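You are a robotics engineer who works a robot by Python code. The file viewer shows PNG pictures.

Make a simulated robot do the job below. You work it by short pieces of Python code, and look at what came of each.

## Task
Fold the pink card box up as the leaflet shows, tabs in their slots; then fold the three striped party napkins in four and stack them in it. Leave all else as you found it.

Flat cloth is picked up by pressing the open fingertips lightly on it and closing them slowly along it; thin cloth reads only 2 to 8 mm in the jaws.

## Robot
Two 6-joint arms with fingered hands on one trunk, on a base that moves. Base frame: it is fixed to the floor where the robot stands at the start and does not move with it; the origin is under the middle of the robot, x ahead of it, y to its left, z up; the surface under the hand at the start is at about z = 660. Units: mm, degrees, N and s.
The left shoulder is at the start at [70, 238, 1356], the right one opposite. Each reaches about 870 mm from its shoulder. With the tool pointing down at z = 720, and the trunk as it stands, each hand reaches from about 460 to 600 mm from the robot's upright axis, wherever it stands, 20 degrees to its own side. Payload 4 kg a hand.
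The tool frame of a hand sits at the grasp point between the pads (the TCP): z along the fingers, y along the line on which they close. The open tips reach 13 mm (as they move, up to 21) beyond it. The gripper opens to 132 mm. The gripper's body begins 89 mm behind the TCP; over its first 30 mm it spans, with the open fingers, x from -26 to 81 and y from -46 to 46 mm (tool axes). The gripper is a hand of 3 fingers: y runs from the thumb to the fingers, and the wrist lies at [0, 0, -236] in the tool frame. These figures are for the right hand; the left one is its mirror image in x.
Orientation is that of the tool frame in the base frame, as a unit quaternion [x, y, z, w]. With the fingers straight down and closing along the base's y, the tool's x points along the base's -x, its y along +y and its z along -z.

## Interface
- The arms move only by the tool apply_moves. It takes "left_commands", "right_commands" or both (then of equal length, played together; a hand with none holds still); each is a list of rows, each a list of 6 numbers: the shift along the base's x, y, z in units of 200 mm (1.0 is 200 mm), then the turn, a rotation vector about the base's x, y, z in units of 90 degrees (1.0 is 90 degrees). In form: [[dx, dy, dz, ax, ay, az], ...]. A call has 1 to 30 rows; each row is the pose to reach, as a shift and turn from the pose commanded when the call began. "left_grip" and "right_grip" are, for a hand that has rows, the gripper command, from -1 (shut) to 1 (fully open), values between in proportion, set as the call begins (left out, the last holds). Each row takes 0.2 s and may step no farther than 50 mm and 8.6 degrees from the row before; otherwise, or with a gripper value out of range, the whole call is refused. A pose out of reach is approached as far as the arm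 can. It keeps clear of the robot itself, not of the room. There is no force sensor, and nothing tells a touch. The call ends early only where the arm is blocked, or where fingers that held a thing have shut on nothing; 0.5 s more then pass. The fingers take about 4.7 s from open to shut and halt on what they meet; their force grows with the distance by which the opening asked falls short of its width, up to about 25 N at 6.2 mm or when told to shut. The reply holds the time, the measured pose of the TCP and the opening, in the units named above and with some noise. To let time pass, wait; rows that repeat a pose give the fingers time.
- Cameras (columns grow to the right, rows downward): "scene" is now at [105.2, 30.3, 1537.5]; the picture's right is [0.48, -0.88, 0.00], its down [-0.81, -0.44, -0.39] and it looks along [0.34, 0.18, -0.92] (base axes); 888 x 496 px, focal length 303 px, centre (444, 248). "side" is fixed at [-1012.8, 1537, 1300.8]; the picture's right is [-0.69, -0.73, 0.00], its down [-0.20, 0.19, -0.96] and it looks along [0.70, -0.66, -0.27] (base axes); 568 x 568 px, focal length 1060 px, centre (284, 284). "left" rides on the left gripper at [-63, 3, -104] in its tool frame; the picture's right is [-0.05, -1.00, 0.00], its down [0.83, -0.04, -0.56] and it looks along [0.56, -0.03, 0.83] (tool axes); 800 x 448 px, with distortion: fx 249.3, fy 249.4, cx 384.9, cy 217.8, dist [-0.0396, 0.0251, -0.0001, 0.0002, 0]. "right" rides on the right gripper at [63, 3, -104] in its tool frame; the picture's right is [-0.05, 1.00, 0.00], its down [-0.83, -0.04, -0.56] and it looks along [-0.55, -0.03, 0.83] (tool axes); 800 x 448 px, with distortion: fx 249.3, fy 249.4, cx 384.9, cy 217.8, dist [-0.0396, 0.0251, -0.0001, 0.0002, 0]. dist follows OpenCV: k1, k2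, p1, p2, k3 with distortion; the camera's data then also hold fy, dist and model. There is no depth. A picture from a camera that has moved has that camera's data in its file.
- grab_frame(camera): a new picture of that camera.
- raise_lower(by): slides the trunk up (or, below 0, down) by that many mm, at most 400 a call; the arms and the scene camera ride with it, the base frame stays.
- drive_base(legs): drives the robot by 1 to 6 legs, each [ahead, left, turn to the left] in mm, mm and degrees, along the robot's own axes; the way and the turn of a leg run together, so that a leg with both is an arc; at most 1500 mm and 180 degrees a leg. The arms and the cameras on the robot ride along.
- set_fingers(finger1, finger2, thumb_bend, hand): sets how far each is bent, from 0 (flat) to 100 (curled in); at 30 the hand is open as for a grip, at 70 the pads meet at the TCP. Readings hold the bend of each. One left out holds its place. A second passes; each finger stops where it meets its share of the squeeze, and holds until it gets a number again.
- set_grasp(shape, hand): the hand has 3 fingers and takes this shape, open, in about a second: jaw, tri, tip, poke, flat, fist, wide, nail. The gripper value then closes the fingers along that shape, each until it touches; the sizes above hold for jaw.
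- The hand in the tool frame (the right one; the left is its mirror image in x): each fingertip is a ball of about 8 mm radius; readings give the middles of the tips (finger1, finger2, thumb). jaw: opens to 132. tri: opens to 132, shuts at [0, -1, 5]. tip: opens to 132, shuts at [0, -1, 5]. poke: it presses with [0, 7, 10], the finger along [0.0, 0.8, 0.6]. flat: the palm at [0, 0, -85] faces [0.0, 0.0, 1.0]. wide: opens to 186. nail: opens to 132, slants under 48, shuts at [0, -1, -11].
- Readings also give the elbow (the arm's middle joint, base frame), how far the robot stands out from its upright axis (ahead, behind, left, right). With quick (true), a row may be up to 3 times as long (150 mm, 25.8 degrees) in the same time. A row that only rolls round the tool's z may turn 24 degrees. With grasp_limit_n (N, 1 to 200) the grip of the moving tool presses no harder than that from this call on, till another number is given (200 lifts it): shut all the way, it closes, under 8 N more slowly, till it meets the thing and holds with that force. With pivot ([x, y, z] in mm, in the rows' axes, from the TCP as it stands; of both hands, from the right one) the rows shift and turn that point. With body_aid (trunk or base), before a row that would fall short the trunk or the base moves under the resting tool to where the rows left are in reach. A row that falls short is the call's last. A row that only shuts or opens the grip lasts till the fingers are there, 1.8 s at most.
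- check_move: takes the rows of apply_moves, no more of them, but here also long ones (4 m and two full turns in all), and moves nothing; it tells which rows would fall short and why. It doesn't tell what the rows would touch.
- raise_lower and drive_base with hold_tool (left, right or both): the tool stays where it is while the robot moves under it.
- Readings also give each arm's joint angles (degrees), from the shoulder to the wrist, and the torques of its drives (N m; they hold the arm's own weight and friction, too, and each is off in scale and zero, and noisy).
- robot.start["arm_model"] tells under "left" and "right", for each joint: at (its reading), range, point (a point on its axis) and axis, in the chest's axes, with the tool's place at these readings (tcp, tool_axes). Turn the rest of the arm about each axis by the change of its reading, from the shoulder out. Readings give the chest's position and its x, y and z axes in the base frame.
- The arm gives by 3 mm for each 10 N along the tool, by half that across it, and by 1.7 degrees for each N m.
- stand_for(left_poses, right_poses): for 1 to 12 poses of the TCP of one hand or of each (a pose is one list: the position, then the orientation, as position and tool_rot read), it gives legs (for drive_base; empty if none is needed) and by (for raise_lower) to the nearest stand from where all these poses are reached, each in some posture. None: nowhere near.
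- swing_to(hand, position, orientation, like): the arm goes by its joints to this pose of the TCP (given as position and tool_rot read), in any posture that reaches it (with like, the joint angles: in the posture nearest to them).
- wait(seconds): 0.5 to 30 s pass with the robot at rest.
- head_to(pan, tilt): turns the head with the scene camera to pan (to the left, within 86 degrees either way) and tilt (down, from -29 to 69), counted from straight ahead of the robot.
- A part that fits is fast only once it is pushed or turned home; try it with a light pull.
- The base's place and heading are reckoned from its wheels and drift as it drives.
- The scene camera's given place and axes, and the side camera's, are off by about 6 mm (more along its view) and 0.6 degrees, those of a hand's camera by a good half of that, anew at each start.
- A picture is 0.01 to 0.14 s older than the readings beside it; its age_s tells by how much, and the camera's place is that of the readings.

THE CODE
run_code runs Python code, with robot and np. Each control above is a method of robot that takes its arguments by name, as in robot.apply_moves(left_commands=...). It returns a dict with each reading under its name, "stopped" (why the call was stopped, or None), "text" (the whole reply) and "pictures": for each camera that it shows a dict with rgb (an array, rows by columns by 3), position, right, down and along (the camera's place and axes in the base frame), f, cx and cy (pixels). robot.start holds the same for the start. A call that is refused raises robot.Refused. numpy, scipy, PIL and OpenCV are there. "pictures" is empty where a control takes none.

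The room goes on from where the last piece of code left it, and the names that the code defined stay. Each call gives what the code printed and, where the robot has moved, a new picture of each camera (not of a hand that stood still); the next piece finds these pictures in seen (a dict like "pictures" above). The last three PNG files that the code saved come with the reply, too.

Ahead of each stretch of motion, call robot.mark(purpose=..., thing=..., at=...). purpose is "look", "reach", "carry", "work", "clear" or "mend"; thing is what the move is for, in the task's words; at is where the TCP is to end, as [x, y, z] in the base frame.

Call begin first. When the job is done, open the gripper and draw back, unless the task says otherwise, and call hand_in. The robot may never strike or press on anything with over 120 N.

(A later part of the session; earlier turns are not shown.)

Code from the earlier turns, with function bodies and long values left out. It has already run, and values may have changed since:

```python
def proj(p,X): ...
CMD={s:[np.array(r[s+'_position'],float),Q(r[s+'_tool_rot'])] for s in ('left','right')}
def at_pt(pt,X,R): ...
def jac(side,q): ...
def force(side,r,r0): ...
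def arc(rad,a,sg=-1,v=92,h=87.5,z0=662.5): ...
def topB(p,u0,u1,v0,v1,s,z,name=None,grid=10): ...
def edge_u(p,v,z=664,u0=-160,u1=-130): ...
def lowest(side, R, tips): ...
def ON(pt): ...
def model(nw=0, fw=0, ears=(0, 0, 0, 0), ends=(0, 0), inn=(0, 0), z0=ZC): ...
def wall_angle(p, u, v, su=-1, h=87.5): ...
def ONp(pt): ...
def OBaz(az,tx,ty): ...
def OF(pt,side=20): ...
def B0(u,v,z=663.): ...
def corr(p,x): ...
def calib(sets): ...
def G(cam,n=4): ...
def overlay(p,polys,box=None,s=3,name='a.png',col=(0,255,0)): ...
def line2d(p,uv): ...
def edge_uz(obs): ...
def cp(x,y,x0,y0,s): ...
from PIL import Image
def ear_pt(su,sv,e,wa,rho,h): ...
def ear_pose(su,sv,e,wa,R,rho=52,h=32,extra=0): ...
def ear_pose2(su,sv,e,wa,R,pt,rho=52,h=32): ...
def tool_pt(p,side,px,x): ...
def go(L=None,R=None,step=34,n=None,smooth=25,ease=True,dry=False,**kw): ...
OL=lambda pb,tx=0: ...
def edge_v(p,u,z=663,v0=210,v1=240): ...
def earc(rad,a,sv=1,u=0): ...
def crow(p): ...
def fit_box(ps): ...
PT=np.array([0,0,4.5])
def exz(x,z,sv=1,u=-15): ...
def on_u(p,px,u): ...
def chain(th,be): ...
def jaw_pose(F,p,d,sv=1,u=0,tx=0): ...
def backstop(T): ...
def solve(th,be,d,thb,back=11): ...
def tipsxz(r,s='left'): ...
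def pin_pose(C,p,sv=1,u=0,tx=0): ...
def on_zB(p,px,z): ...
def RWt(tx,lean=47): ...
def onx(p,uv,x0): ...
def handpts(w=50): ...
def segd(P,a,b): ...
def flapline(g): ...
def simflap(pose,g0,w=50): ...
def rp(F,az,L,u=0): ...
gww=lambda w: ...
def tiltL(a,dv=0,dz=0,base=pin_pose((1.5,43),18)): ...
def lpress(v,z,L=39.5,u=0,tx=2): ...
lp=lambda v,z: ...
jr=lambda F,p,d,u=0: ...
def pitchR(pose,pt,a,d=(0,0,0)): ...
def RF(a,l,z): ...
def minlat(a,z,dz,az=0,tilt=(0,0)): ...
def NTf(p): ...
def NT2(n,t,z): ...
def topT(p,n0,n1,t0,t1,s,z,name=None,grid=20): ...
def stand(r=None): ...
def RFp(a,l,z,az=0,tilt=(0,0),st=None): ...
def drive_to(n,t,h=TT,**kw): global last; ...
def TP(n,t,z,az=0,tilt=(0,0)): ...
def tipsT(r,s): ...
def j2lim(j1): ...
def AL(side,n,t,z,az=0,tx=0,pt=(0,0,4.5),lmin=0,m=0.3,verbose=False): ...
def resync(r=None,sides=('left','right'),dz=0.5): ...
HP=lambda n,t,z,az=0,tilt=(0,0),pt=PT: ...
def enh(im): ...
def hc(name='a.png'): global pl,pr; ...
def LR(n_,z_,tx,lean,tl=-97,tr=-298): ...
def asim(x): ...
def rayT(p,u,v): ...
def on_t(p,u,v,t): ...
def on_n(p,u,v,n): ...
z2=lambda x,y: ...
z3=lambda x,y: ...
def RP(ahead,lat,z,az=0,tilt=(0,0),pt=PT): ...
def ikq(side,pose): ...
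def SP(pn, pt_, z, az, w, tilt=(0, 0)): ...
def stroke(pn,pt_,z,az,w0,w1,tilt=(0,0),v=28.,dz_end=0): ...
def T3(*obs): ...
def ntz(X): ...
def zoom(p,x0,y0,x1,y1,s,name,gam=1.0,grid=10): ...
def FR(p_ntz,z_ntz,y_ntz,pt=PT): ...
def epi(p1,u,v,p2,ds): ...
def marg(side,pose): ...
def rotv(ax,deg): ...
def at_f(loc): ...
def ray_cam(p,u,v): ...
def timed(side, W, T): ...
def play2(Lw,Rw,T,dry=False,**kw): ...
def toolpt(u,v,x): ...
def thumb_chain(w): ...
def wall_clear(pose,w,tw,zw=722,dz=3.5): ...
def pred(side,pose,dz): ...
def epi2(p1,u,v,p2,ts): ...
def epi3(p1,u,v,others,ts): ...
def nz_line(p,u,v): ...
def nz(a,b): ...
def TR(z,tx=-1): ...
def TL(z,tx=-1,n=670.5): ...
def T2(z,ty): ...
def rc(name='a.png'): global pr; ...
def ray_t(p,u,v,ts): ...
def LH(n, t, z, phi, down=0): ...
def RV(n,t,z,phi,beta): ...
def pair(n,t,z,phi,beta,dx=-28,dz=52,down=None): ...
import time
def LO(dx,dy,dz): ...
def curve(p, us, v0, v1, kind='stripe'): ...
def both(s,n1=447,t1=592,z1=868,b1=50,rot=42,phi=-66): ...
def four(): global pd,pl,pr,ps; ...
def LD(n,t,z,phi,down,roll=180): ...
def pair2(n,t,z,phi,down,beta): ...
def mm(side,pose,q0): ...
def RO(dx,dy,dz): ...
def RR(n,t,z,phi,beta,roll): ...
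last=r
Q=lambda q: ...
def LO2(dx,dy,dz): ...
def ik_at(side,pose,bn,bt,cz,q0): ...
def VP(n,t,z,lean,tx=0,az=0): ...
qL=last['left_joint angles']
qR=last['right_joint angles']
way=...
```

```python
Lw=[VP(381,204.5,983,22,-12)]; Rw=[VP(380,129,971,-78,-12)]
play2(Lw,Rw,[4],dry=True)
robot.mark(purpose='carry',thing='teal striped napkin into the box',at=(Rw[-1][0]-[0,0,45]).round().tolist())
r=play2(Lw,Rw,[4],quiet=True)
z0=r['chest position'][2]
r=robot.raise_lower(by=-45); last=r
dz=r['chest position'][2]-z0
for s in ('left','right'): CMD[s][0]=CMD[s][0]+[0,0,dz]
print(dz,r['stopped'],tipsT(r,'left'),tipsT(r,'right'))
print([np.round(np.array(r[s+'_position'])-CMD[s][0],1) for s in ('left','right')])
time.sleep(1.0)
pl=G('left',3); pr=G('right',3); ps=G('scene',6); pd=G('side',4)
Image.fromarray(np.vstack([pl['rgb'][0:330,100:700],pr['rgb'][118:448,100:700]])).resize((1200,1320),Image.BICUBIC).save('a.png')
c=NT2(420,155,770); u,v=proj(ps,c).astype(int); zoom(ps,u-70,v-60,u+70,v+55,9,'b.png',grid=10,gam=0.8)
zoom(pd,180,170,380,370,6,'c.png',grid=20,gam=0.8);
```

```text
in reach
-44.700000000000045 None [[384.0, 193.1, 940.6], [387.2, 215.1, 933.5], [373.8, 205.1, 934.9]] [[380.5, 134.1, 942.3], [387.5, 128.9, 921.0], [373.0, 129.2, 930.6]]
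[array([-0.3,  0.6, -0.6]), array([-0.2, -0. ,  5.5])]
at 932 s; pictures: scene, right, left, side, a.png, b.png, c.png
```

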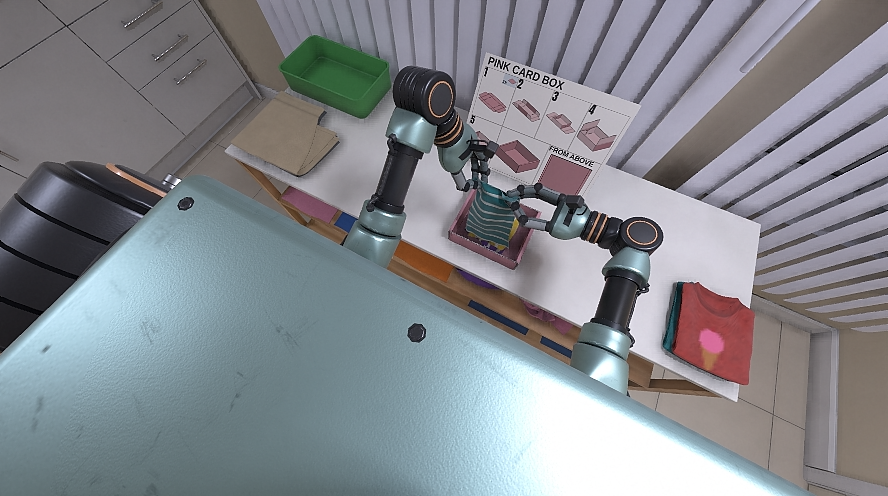

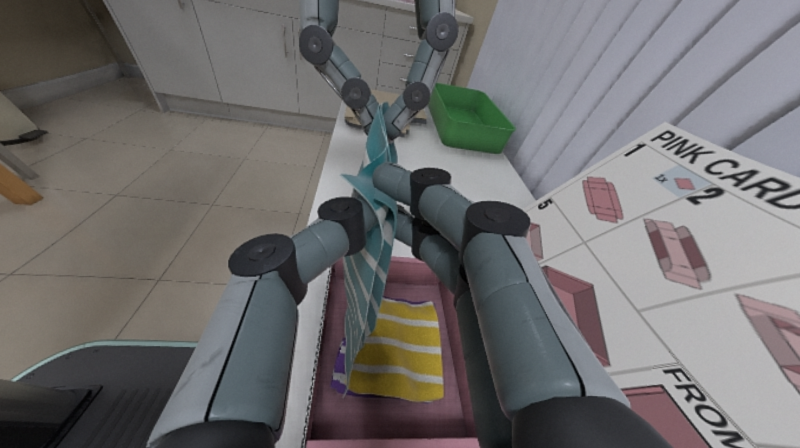

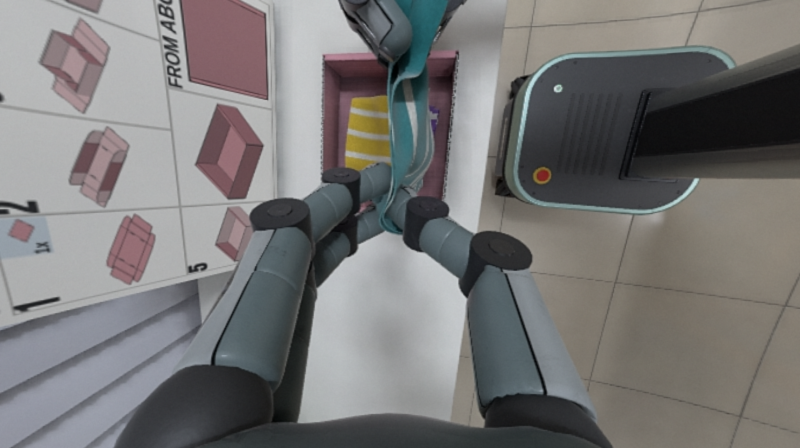

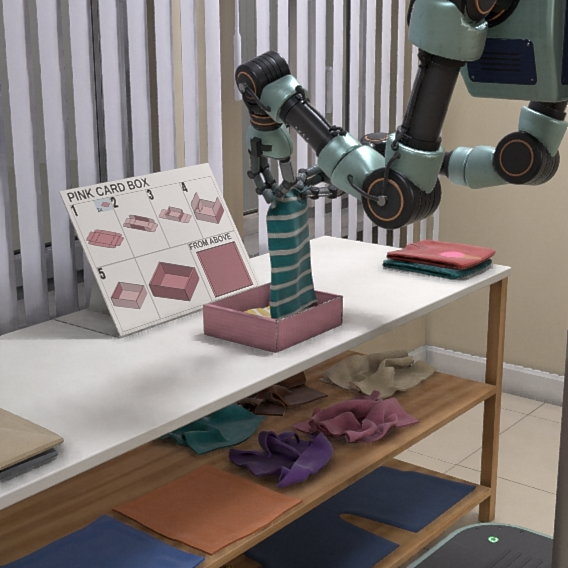

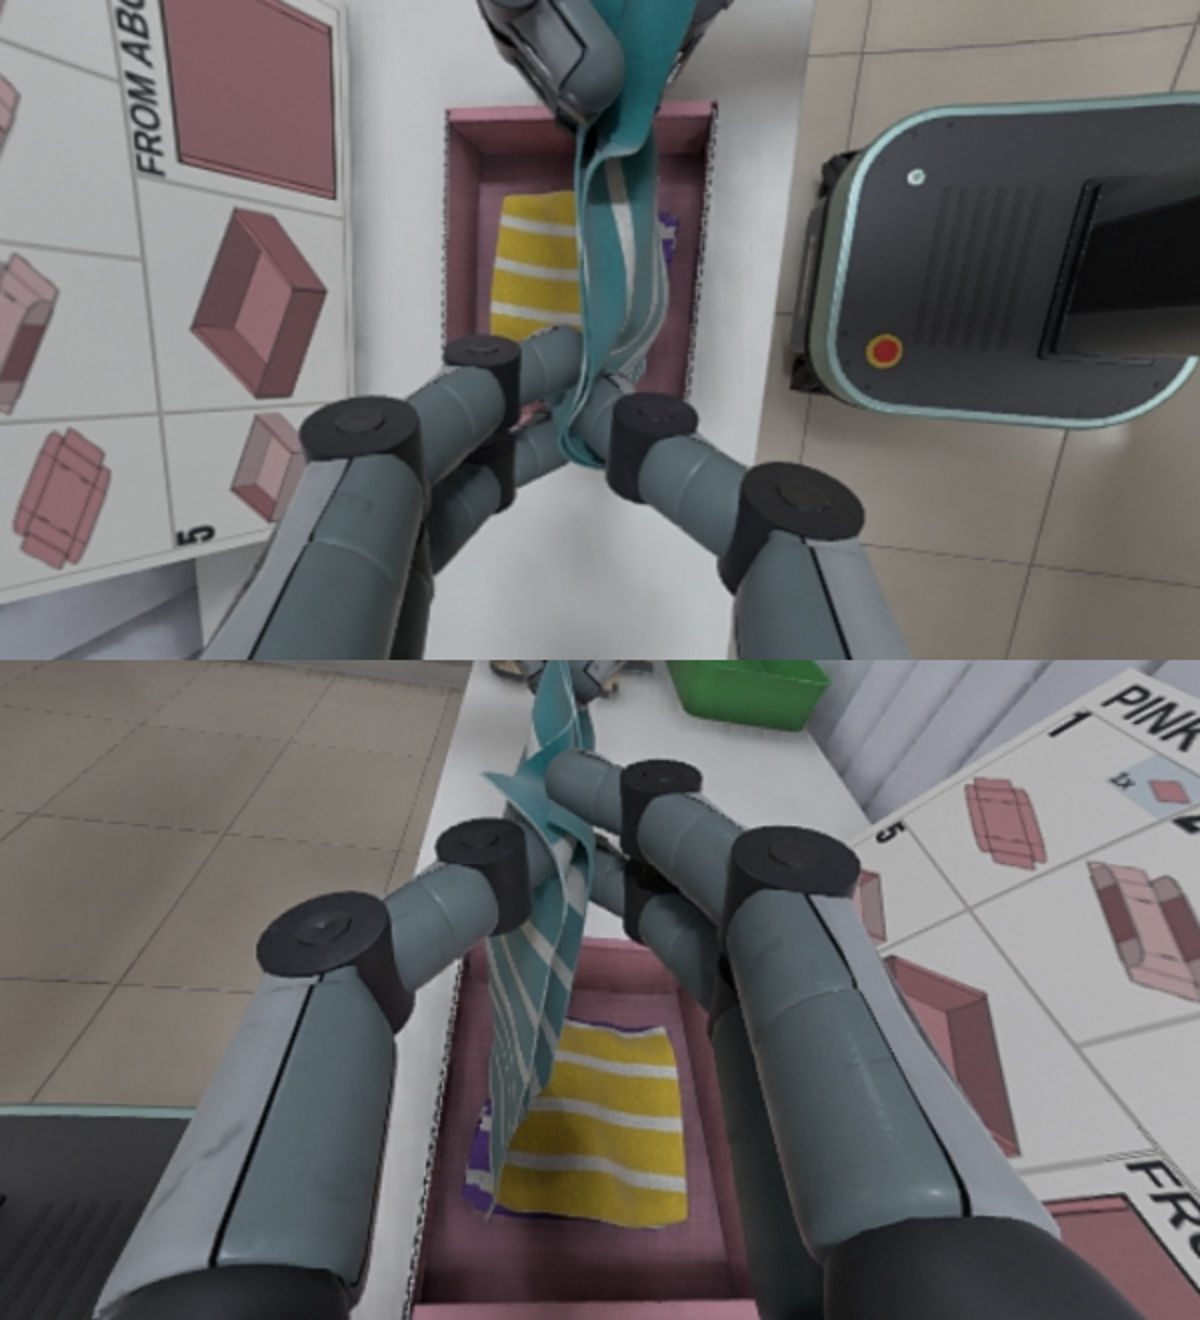

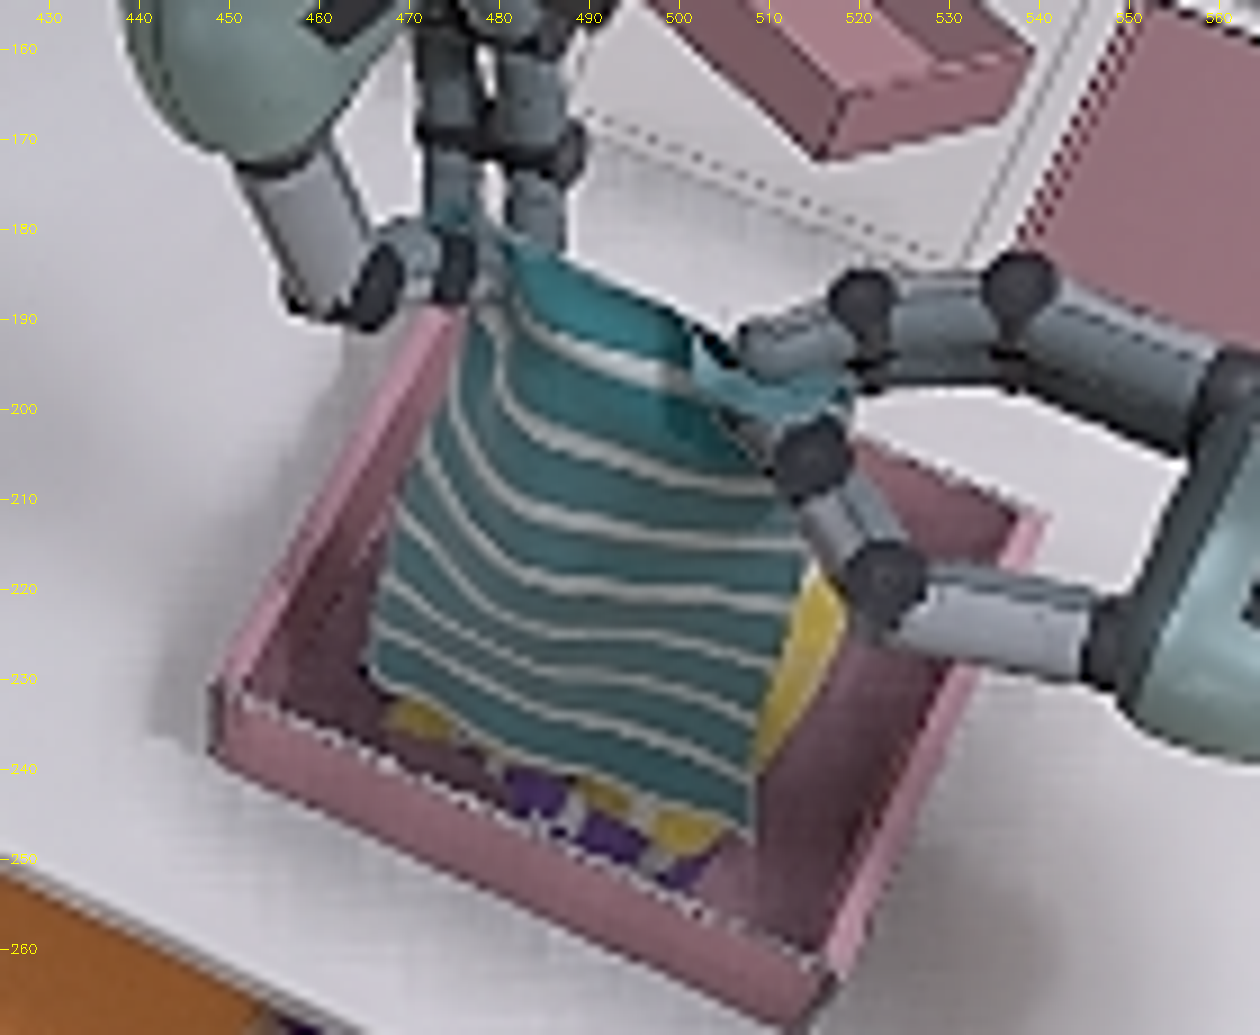

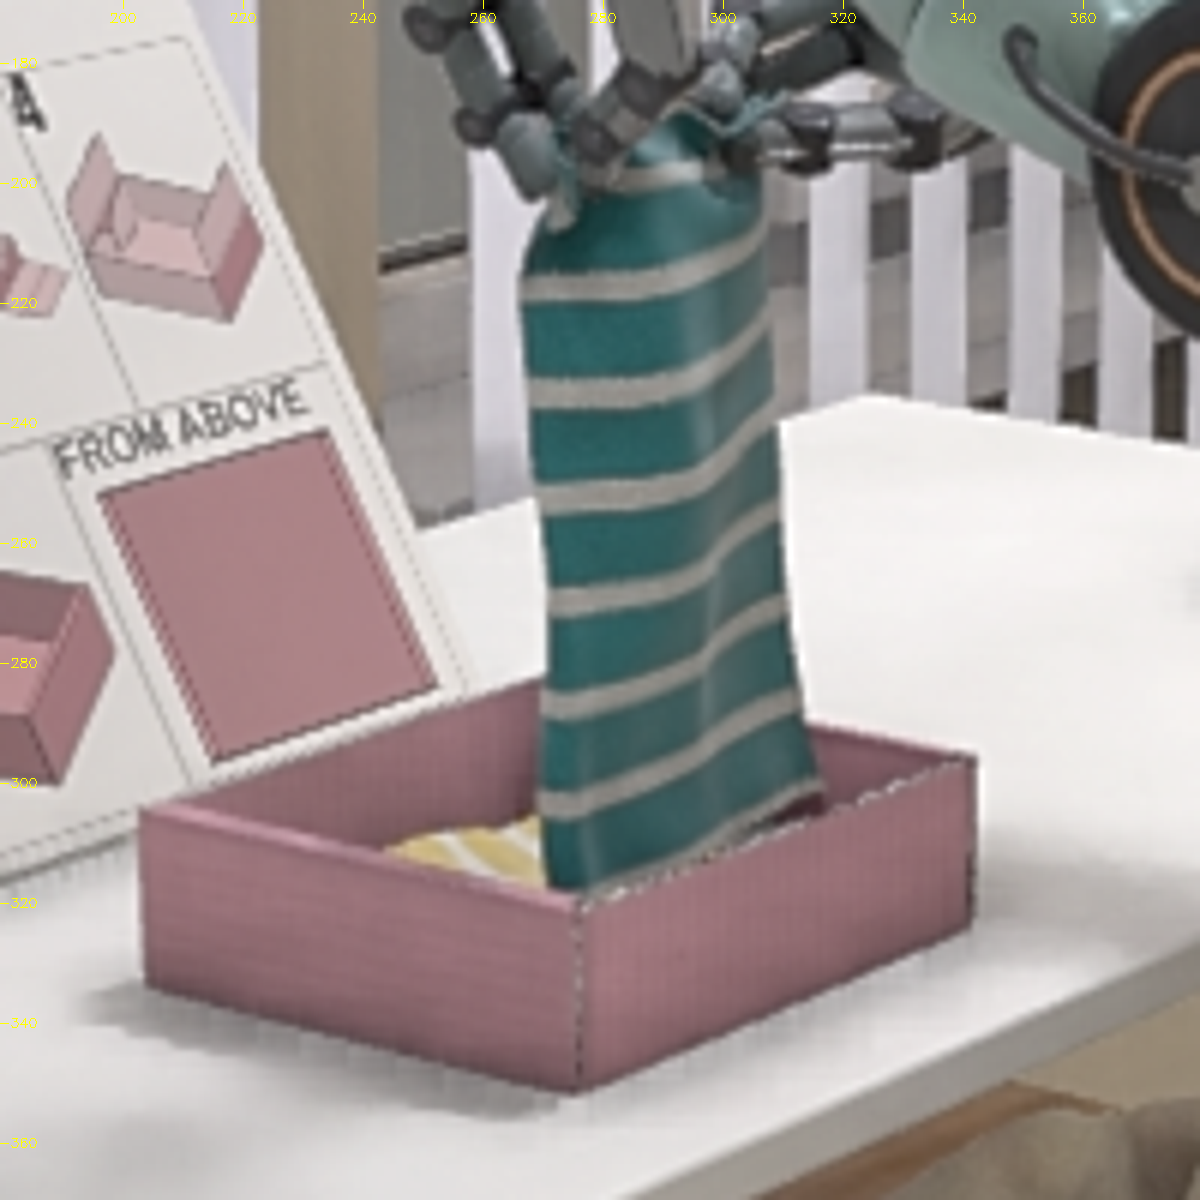

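```python
X,e=T3((pr,344.5,397),(ps,508.4,248),(pd,316.5,302)); print(ntz(X).round(),[x.tolist() for x in e])
zoom(pr,300,230,470,440,6,'a.png',0.7,10)
way=[(384,908,-78),(403,887,-75),(442,855,-67),(485,816,-57),(514,795,-50)]
Rw=[VP(n,129,z,le,-12) for n,z,le in way]
Lw=[VP(n,205.5,z+8,22,-12) for n,z,le in way]
T=[3,6,10,14,18]
for a,b in zip(Lw,Rw): print(marg('left',a),marg('right',b))
play2(Lw,Rw,T,dry=True)
```

```text
[376.  86. 710.] [[1.4, -3.1], [0.6, 1.1], [-0.3, -0.2]]
(0.0, 7.9, [10.0, -1.0, 0.0, 113.0, 22.0, -109.0, 8.0]) (0.0, -0.4, [11.0, -9.0, 0.0, 77.0, 69.0, -86.0, -13.0])
(0.0, 8.0, [11.0, -1.0, 0.0, 107.0, 22.0, -105.0, 6.0]) (0.0, -0.1, [15.0, -9.0, 0.0, 70.0, 67.0, -83.0, -15.0])
(0.0, 8.4, [16.0, -1.0, 0.0, 94.0, 21.0, -97.0, 4.0]) (0.0, 0.4, [22.0, -9.0, 0.0, 60.0, 60.0, -78.0, -17.0])
(0.0, 9.5, [22.0, -0.0, 0.0, 78.0, 21.0, -88.0, -0.0]) (0.0, 2.2, [32.0, -10.0, 0.0, 43.0, 51.0, -70.0, -19.0])
(0.0, 10.9, [28.0, -0.0, 0.0, 65.0, 22.0, -82.0, -3.0]) (0.0, 5.1, [43.0, -11.0, 0.0, 24.0, 48.0, -61.0, -21.0])
in reach
at 932 s; pictures: scene, side, a.png
```

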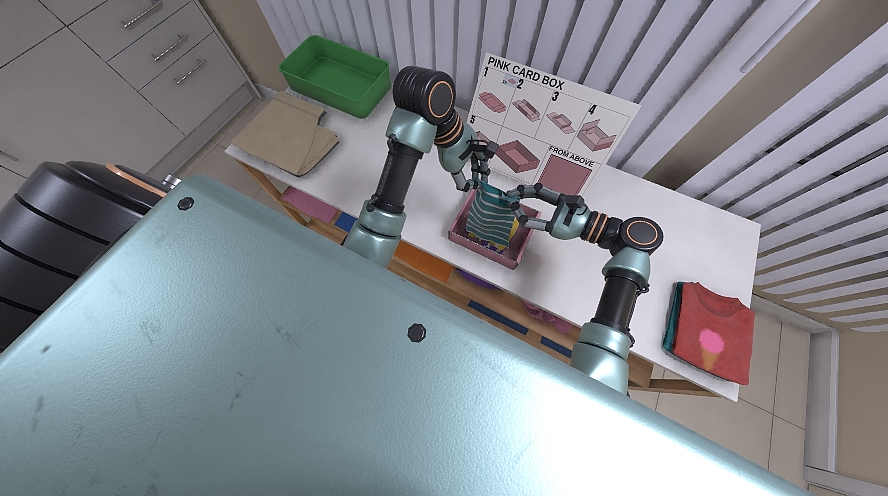

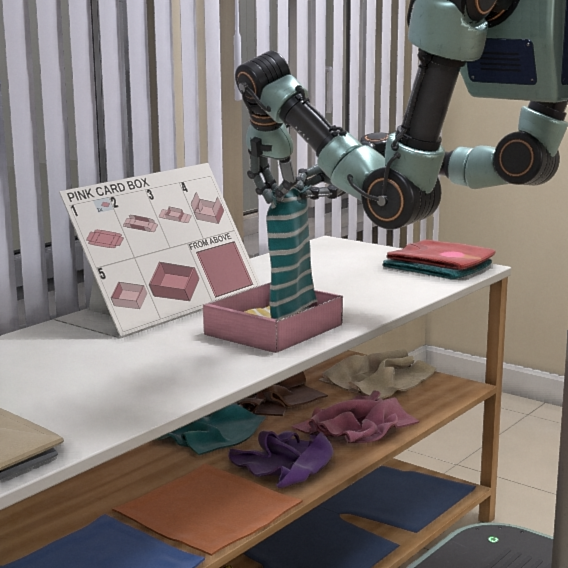

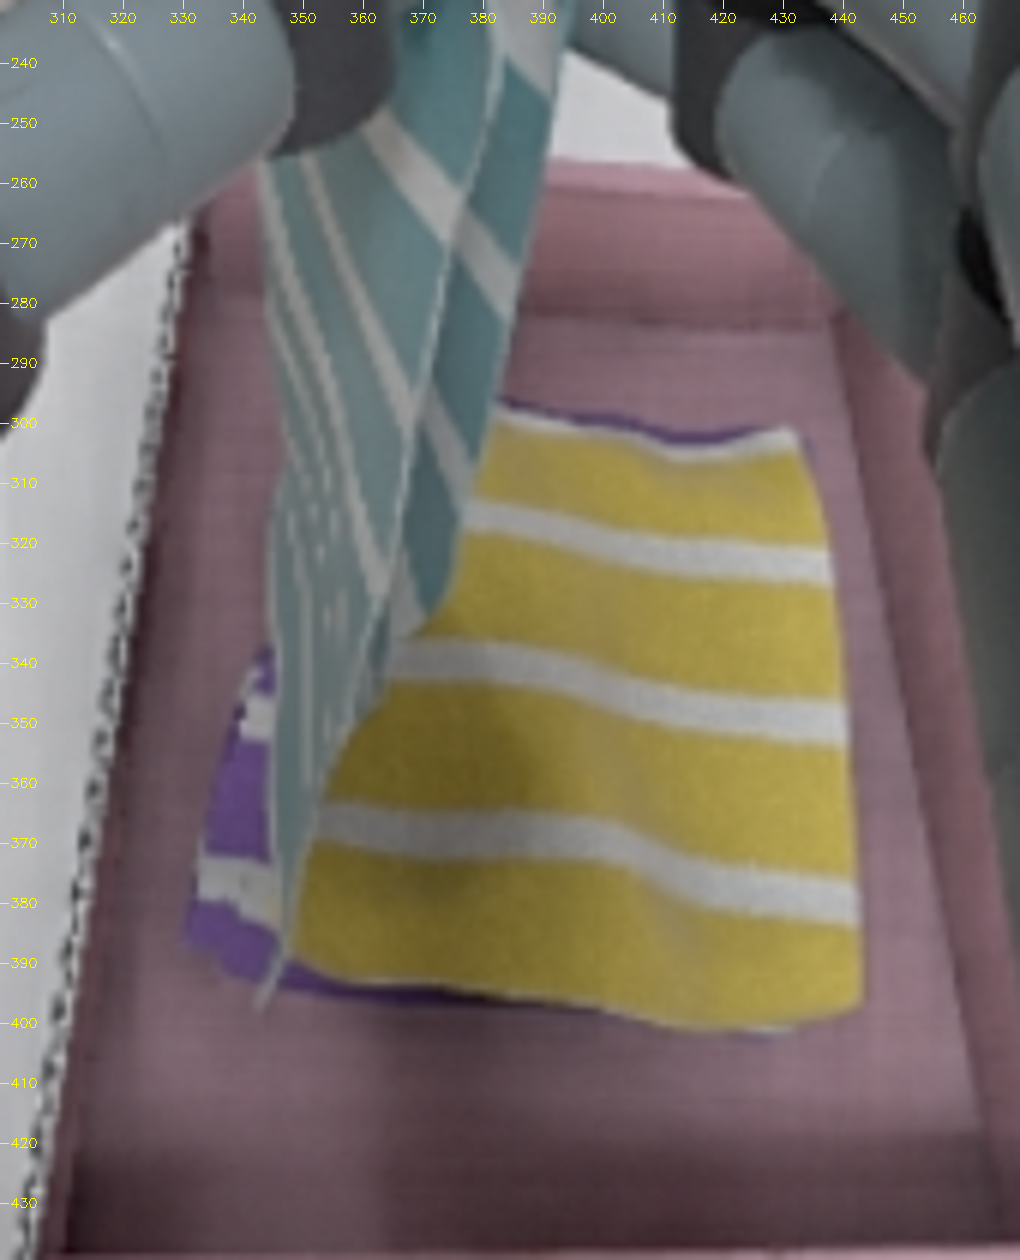

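```python
way=[(372,914,-79),(378,902,-78),(401,885,-75),(441,848,-67),(484,808,-57),(511,790,-51)]
Rw=[VP(n,129,z,le,-12) for n,z,le in way]
Lw=[VP(n,205.5,z+11,22,-12) for n,z,le in way]
T=[3,5,8,12,16,20]
play2(Lw,Rw,T,dry=True)
robot.mark(purpose='work',thing='teal striped napkin: second fold, lay its lower half in the box',at=Rw[-1][0].round().tolist())
r=play2(Lw,Rw,T,quiet=True)
print(r['stopped'],tipsT(r,'left'),tipsT(r,'right'),r['chest position'])
time.sleep(0.5)
pl=G('left',3); pr=G('right',3); ps=G('scene',6); pd=G('side',4)
Image.fromarray(np.vstack([pl['rgb'][0:330,150:750],pr['rgb'][50:380,50:650]])).resize((1200,1320),Image.BICUBIC).save('a.png')
c=NT2(440,155,730); u,v=proj(ps,c).astype(int); zoom(ps,u-65,v-55,u+65,v+55,9,'b.png',grid=10,gam=0.8)
zoom(pd,180,210,370,370,6,'c.png',grid=20,gam=0.8);
```

```text
in reach
None [[514.1, 193.3, 802.2], [517.3, 215.3, 795.2], [503.9, 205.3, 796.6]] [[512.9, 138.8, 801.3], [519.1, 124.1, 784.6], [504.8, 129.9, 792.7]] [-104.3, 53.4, 1300.6]
at 938 s; pictures: scene, right, left, side, a.png, b.png, c.png
```

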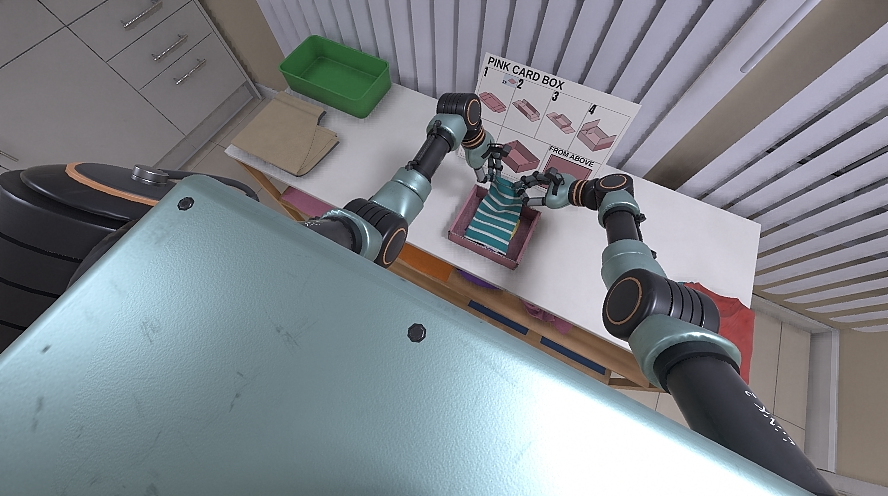

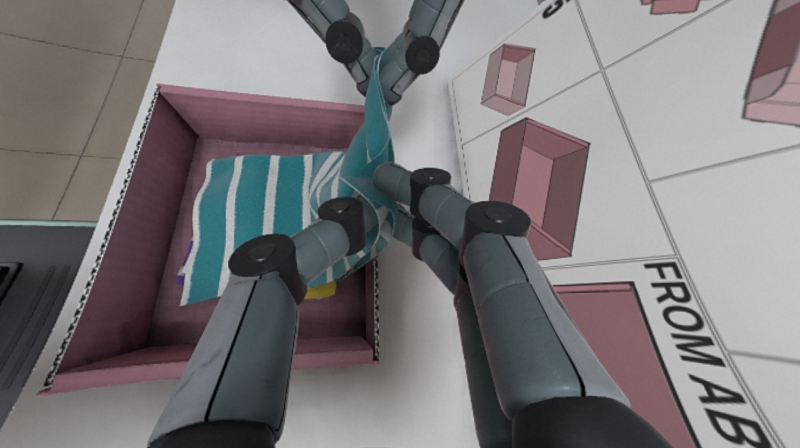

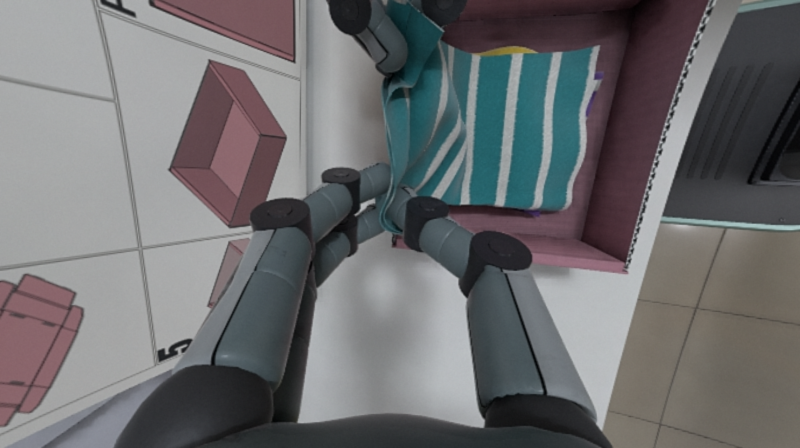

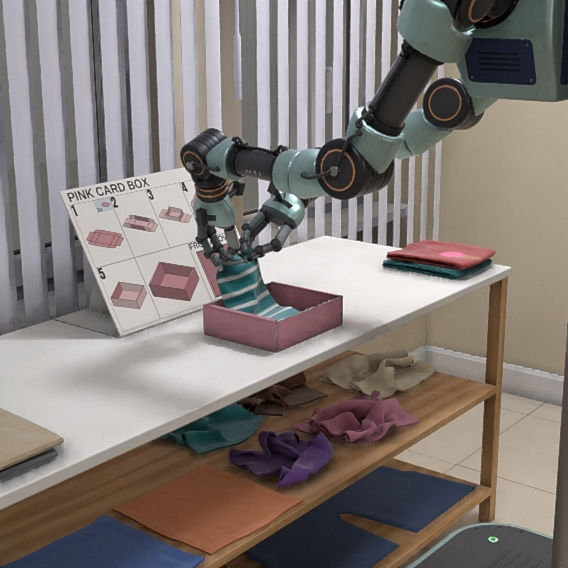

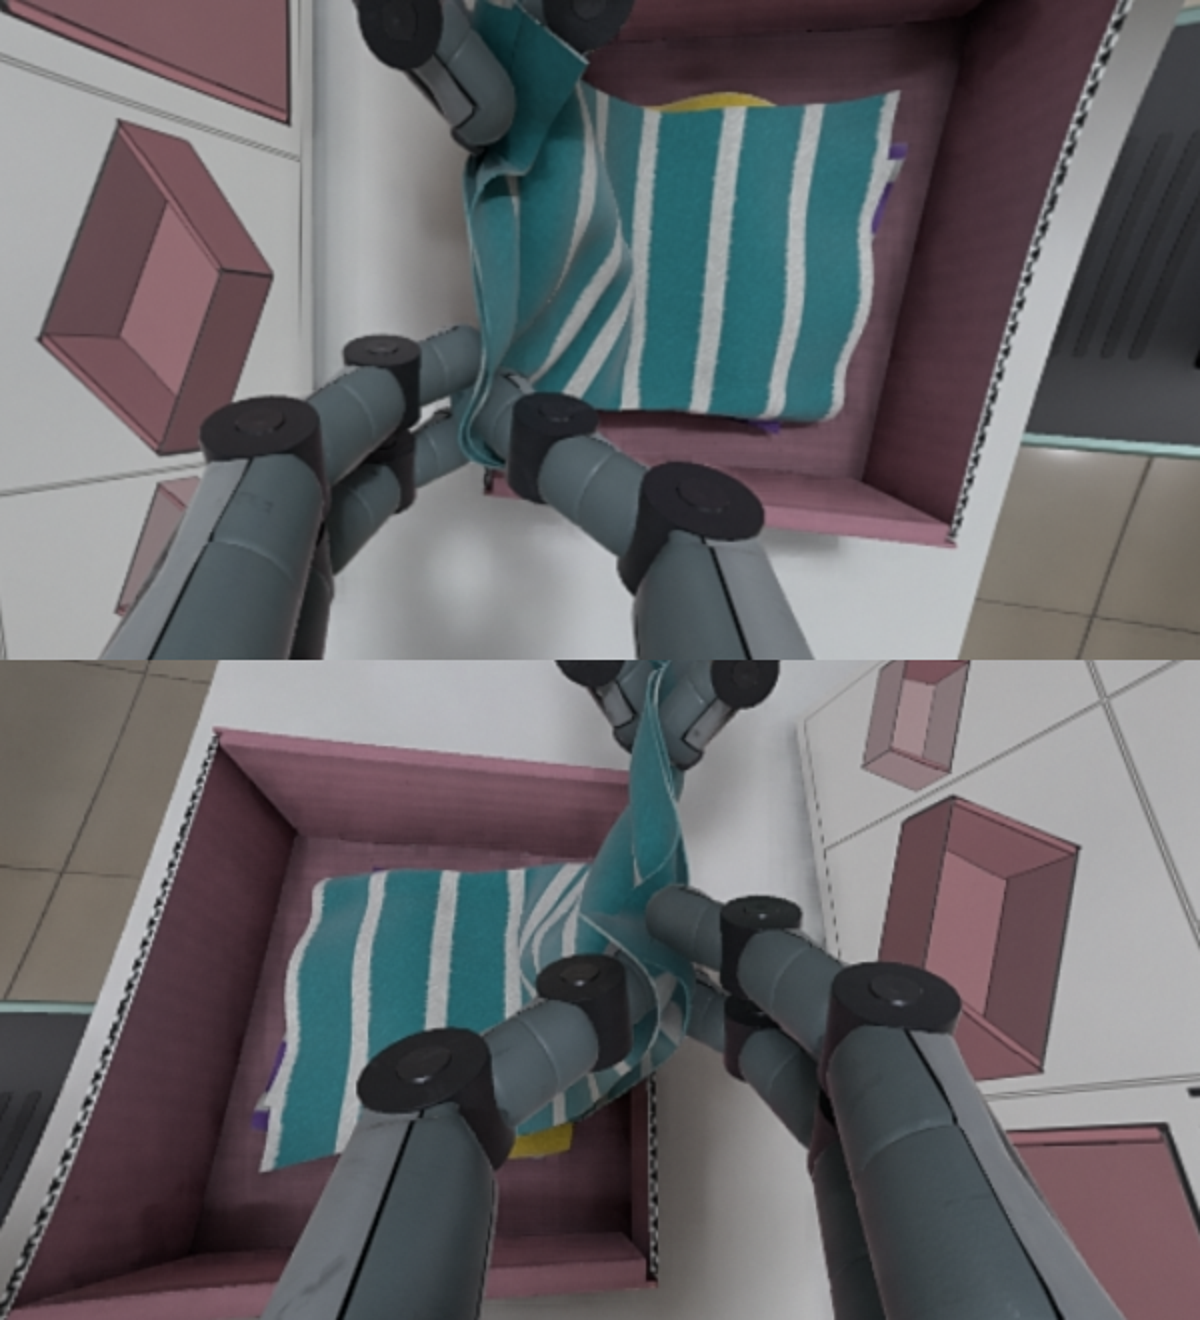

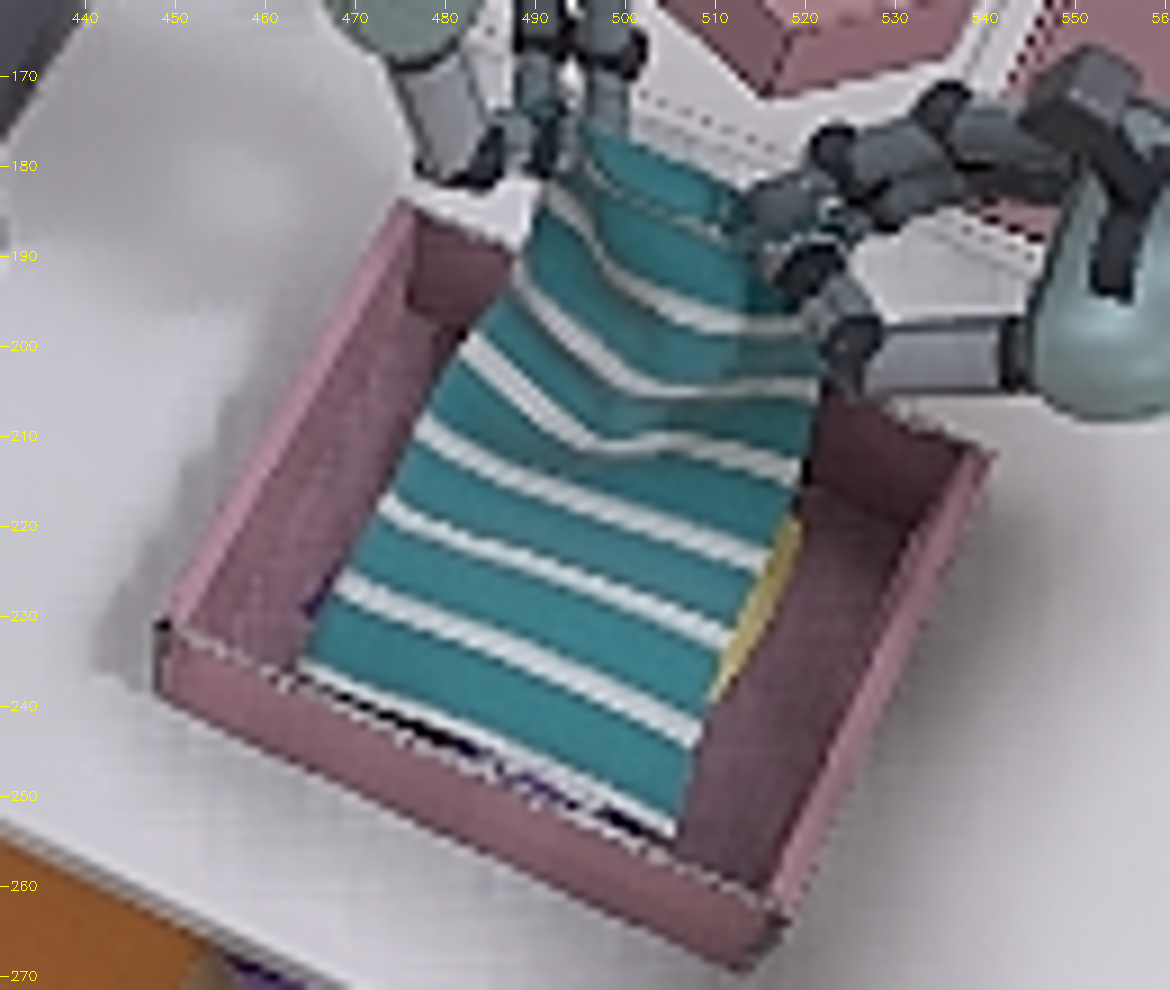

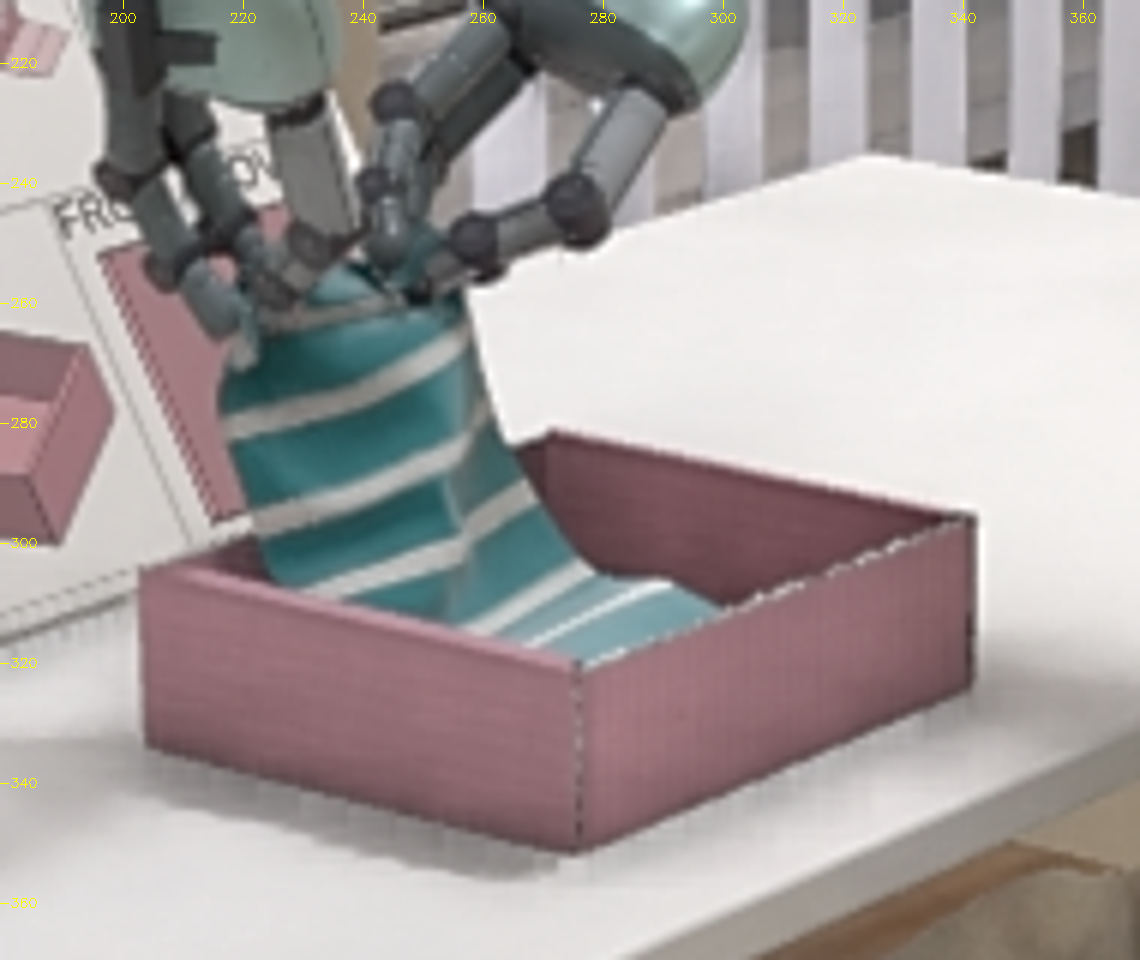

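```python
zoom(pl,370,0,630,240,5,'a.png',0.8,10); zoom(pr,160,40,420,320,5,'b.png',0.8,10)
Image.fromarray(np.hstack([topT(pl,330,540,40,270,3,692,None,20),topT(pr,330,540,40,270,3,692,None,20)])).save('c.png')
```

```text
at 938 s; pictures: a.png, b.png, c.png
```

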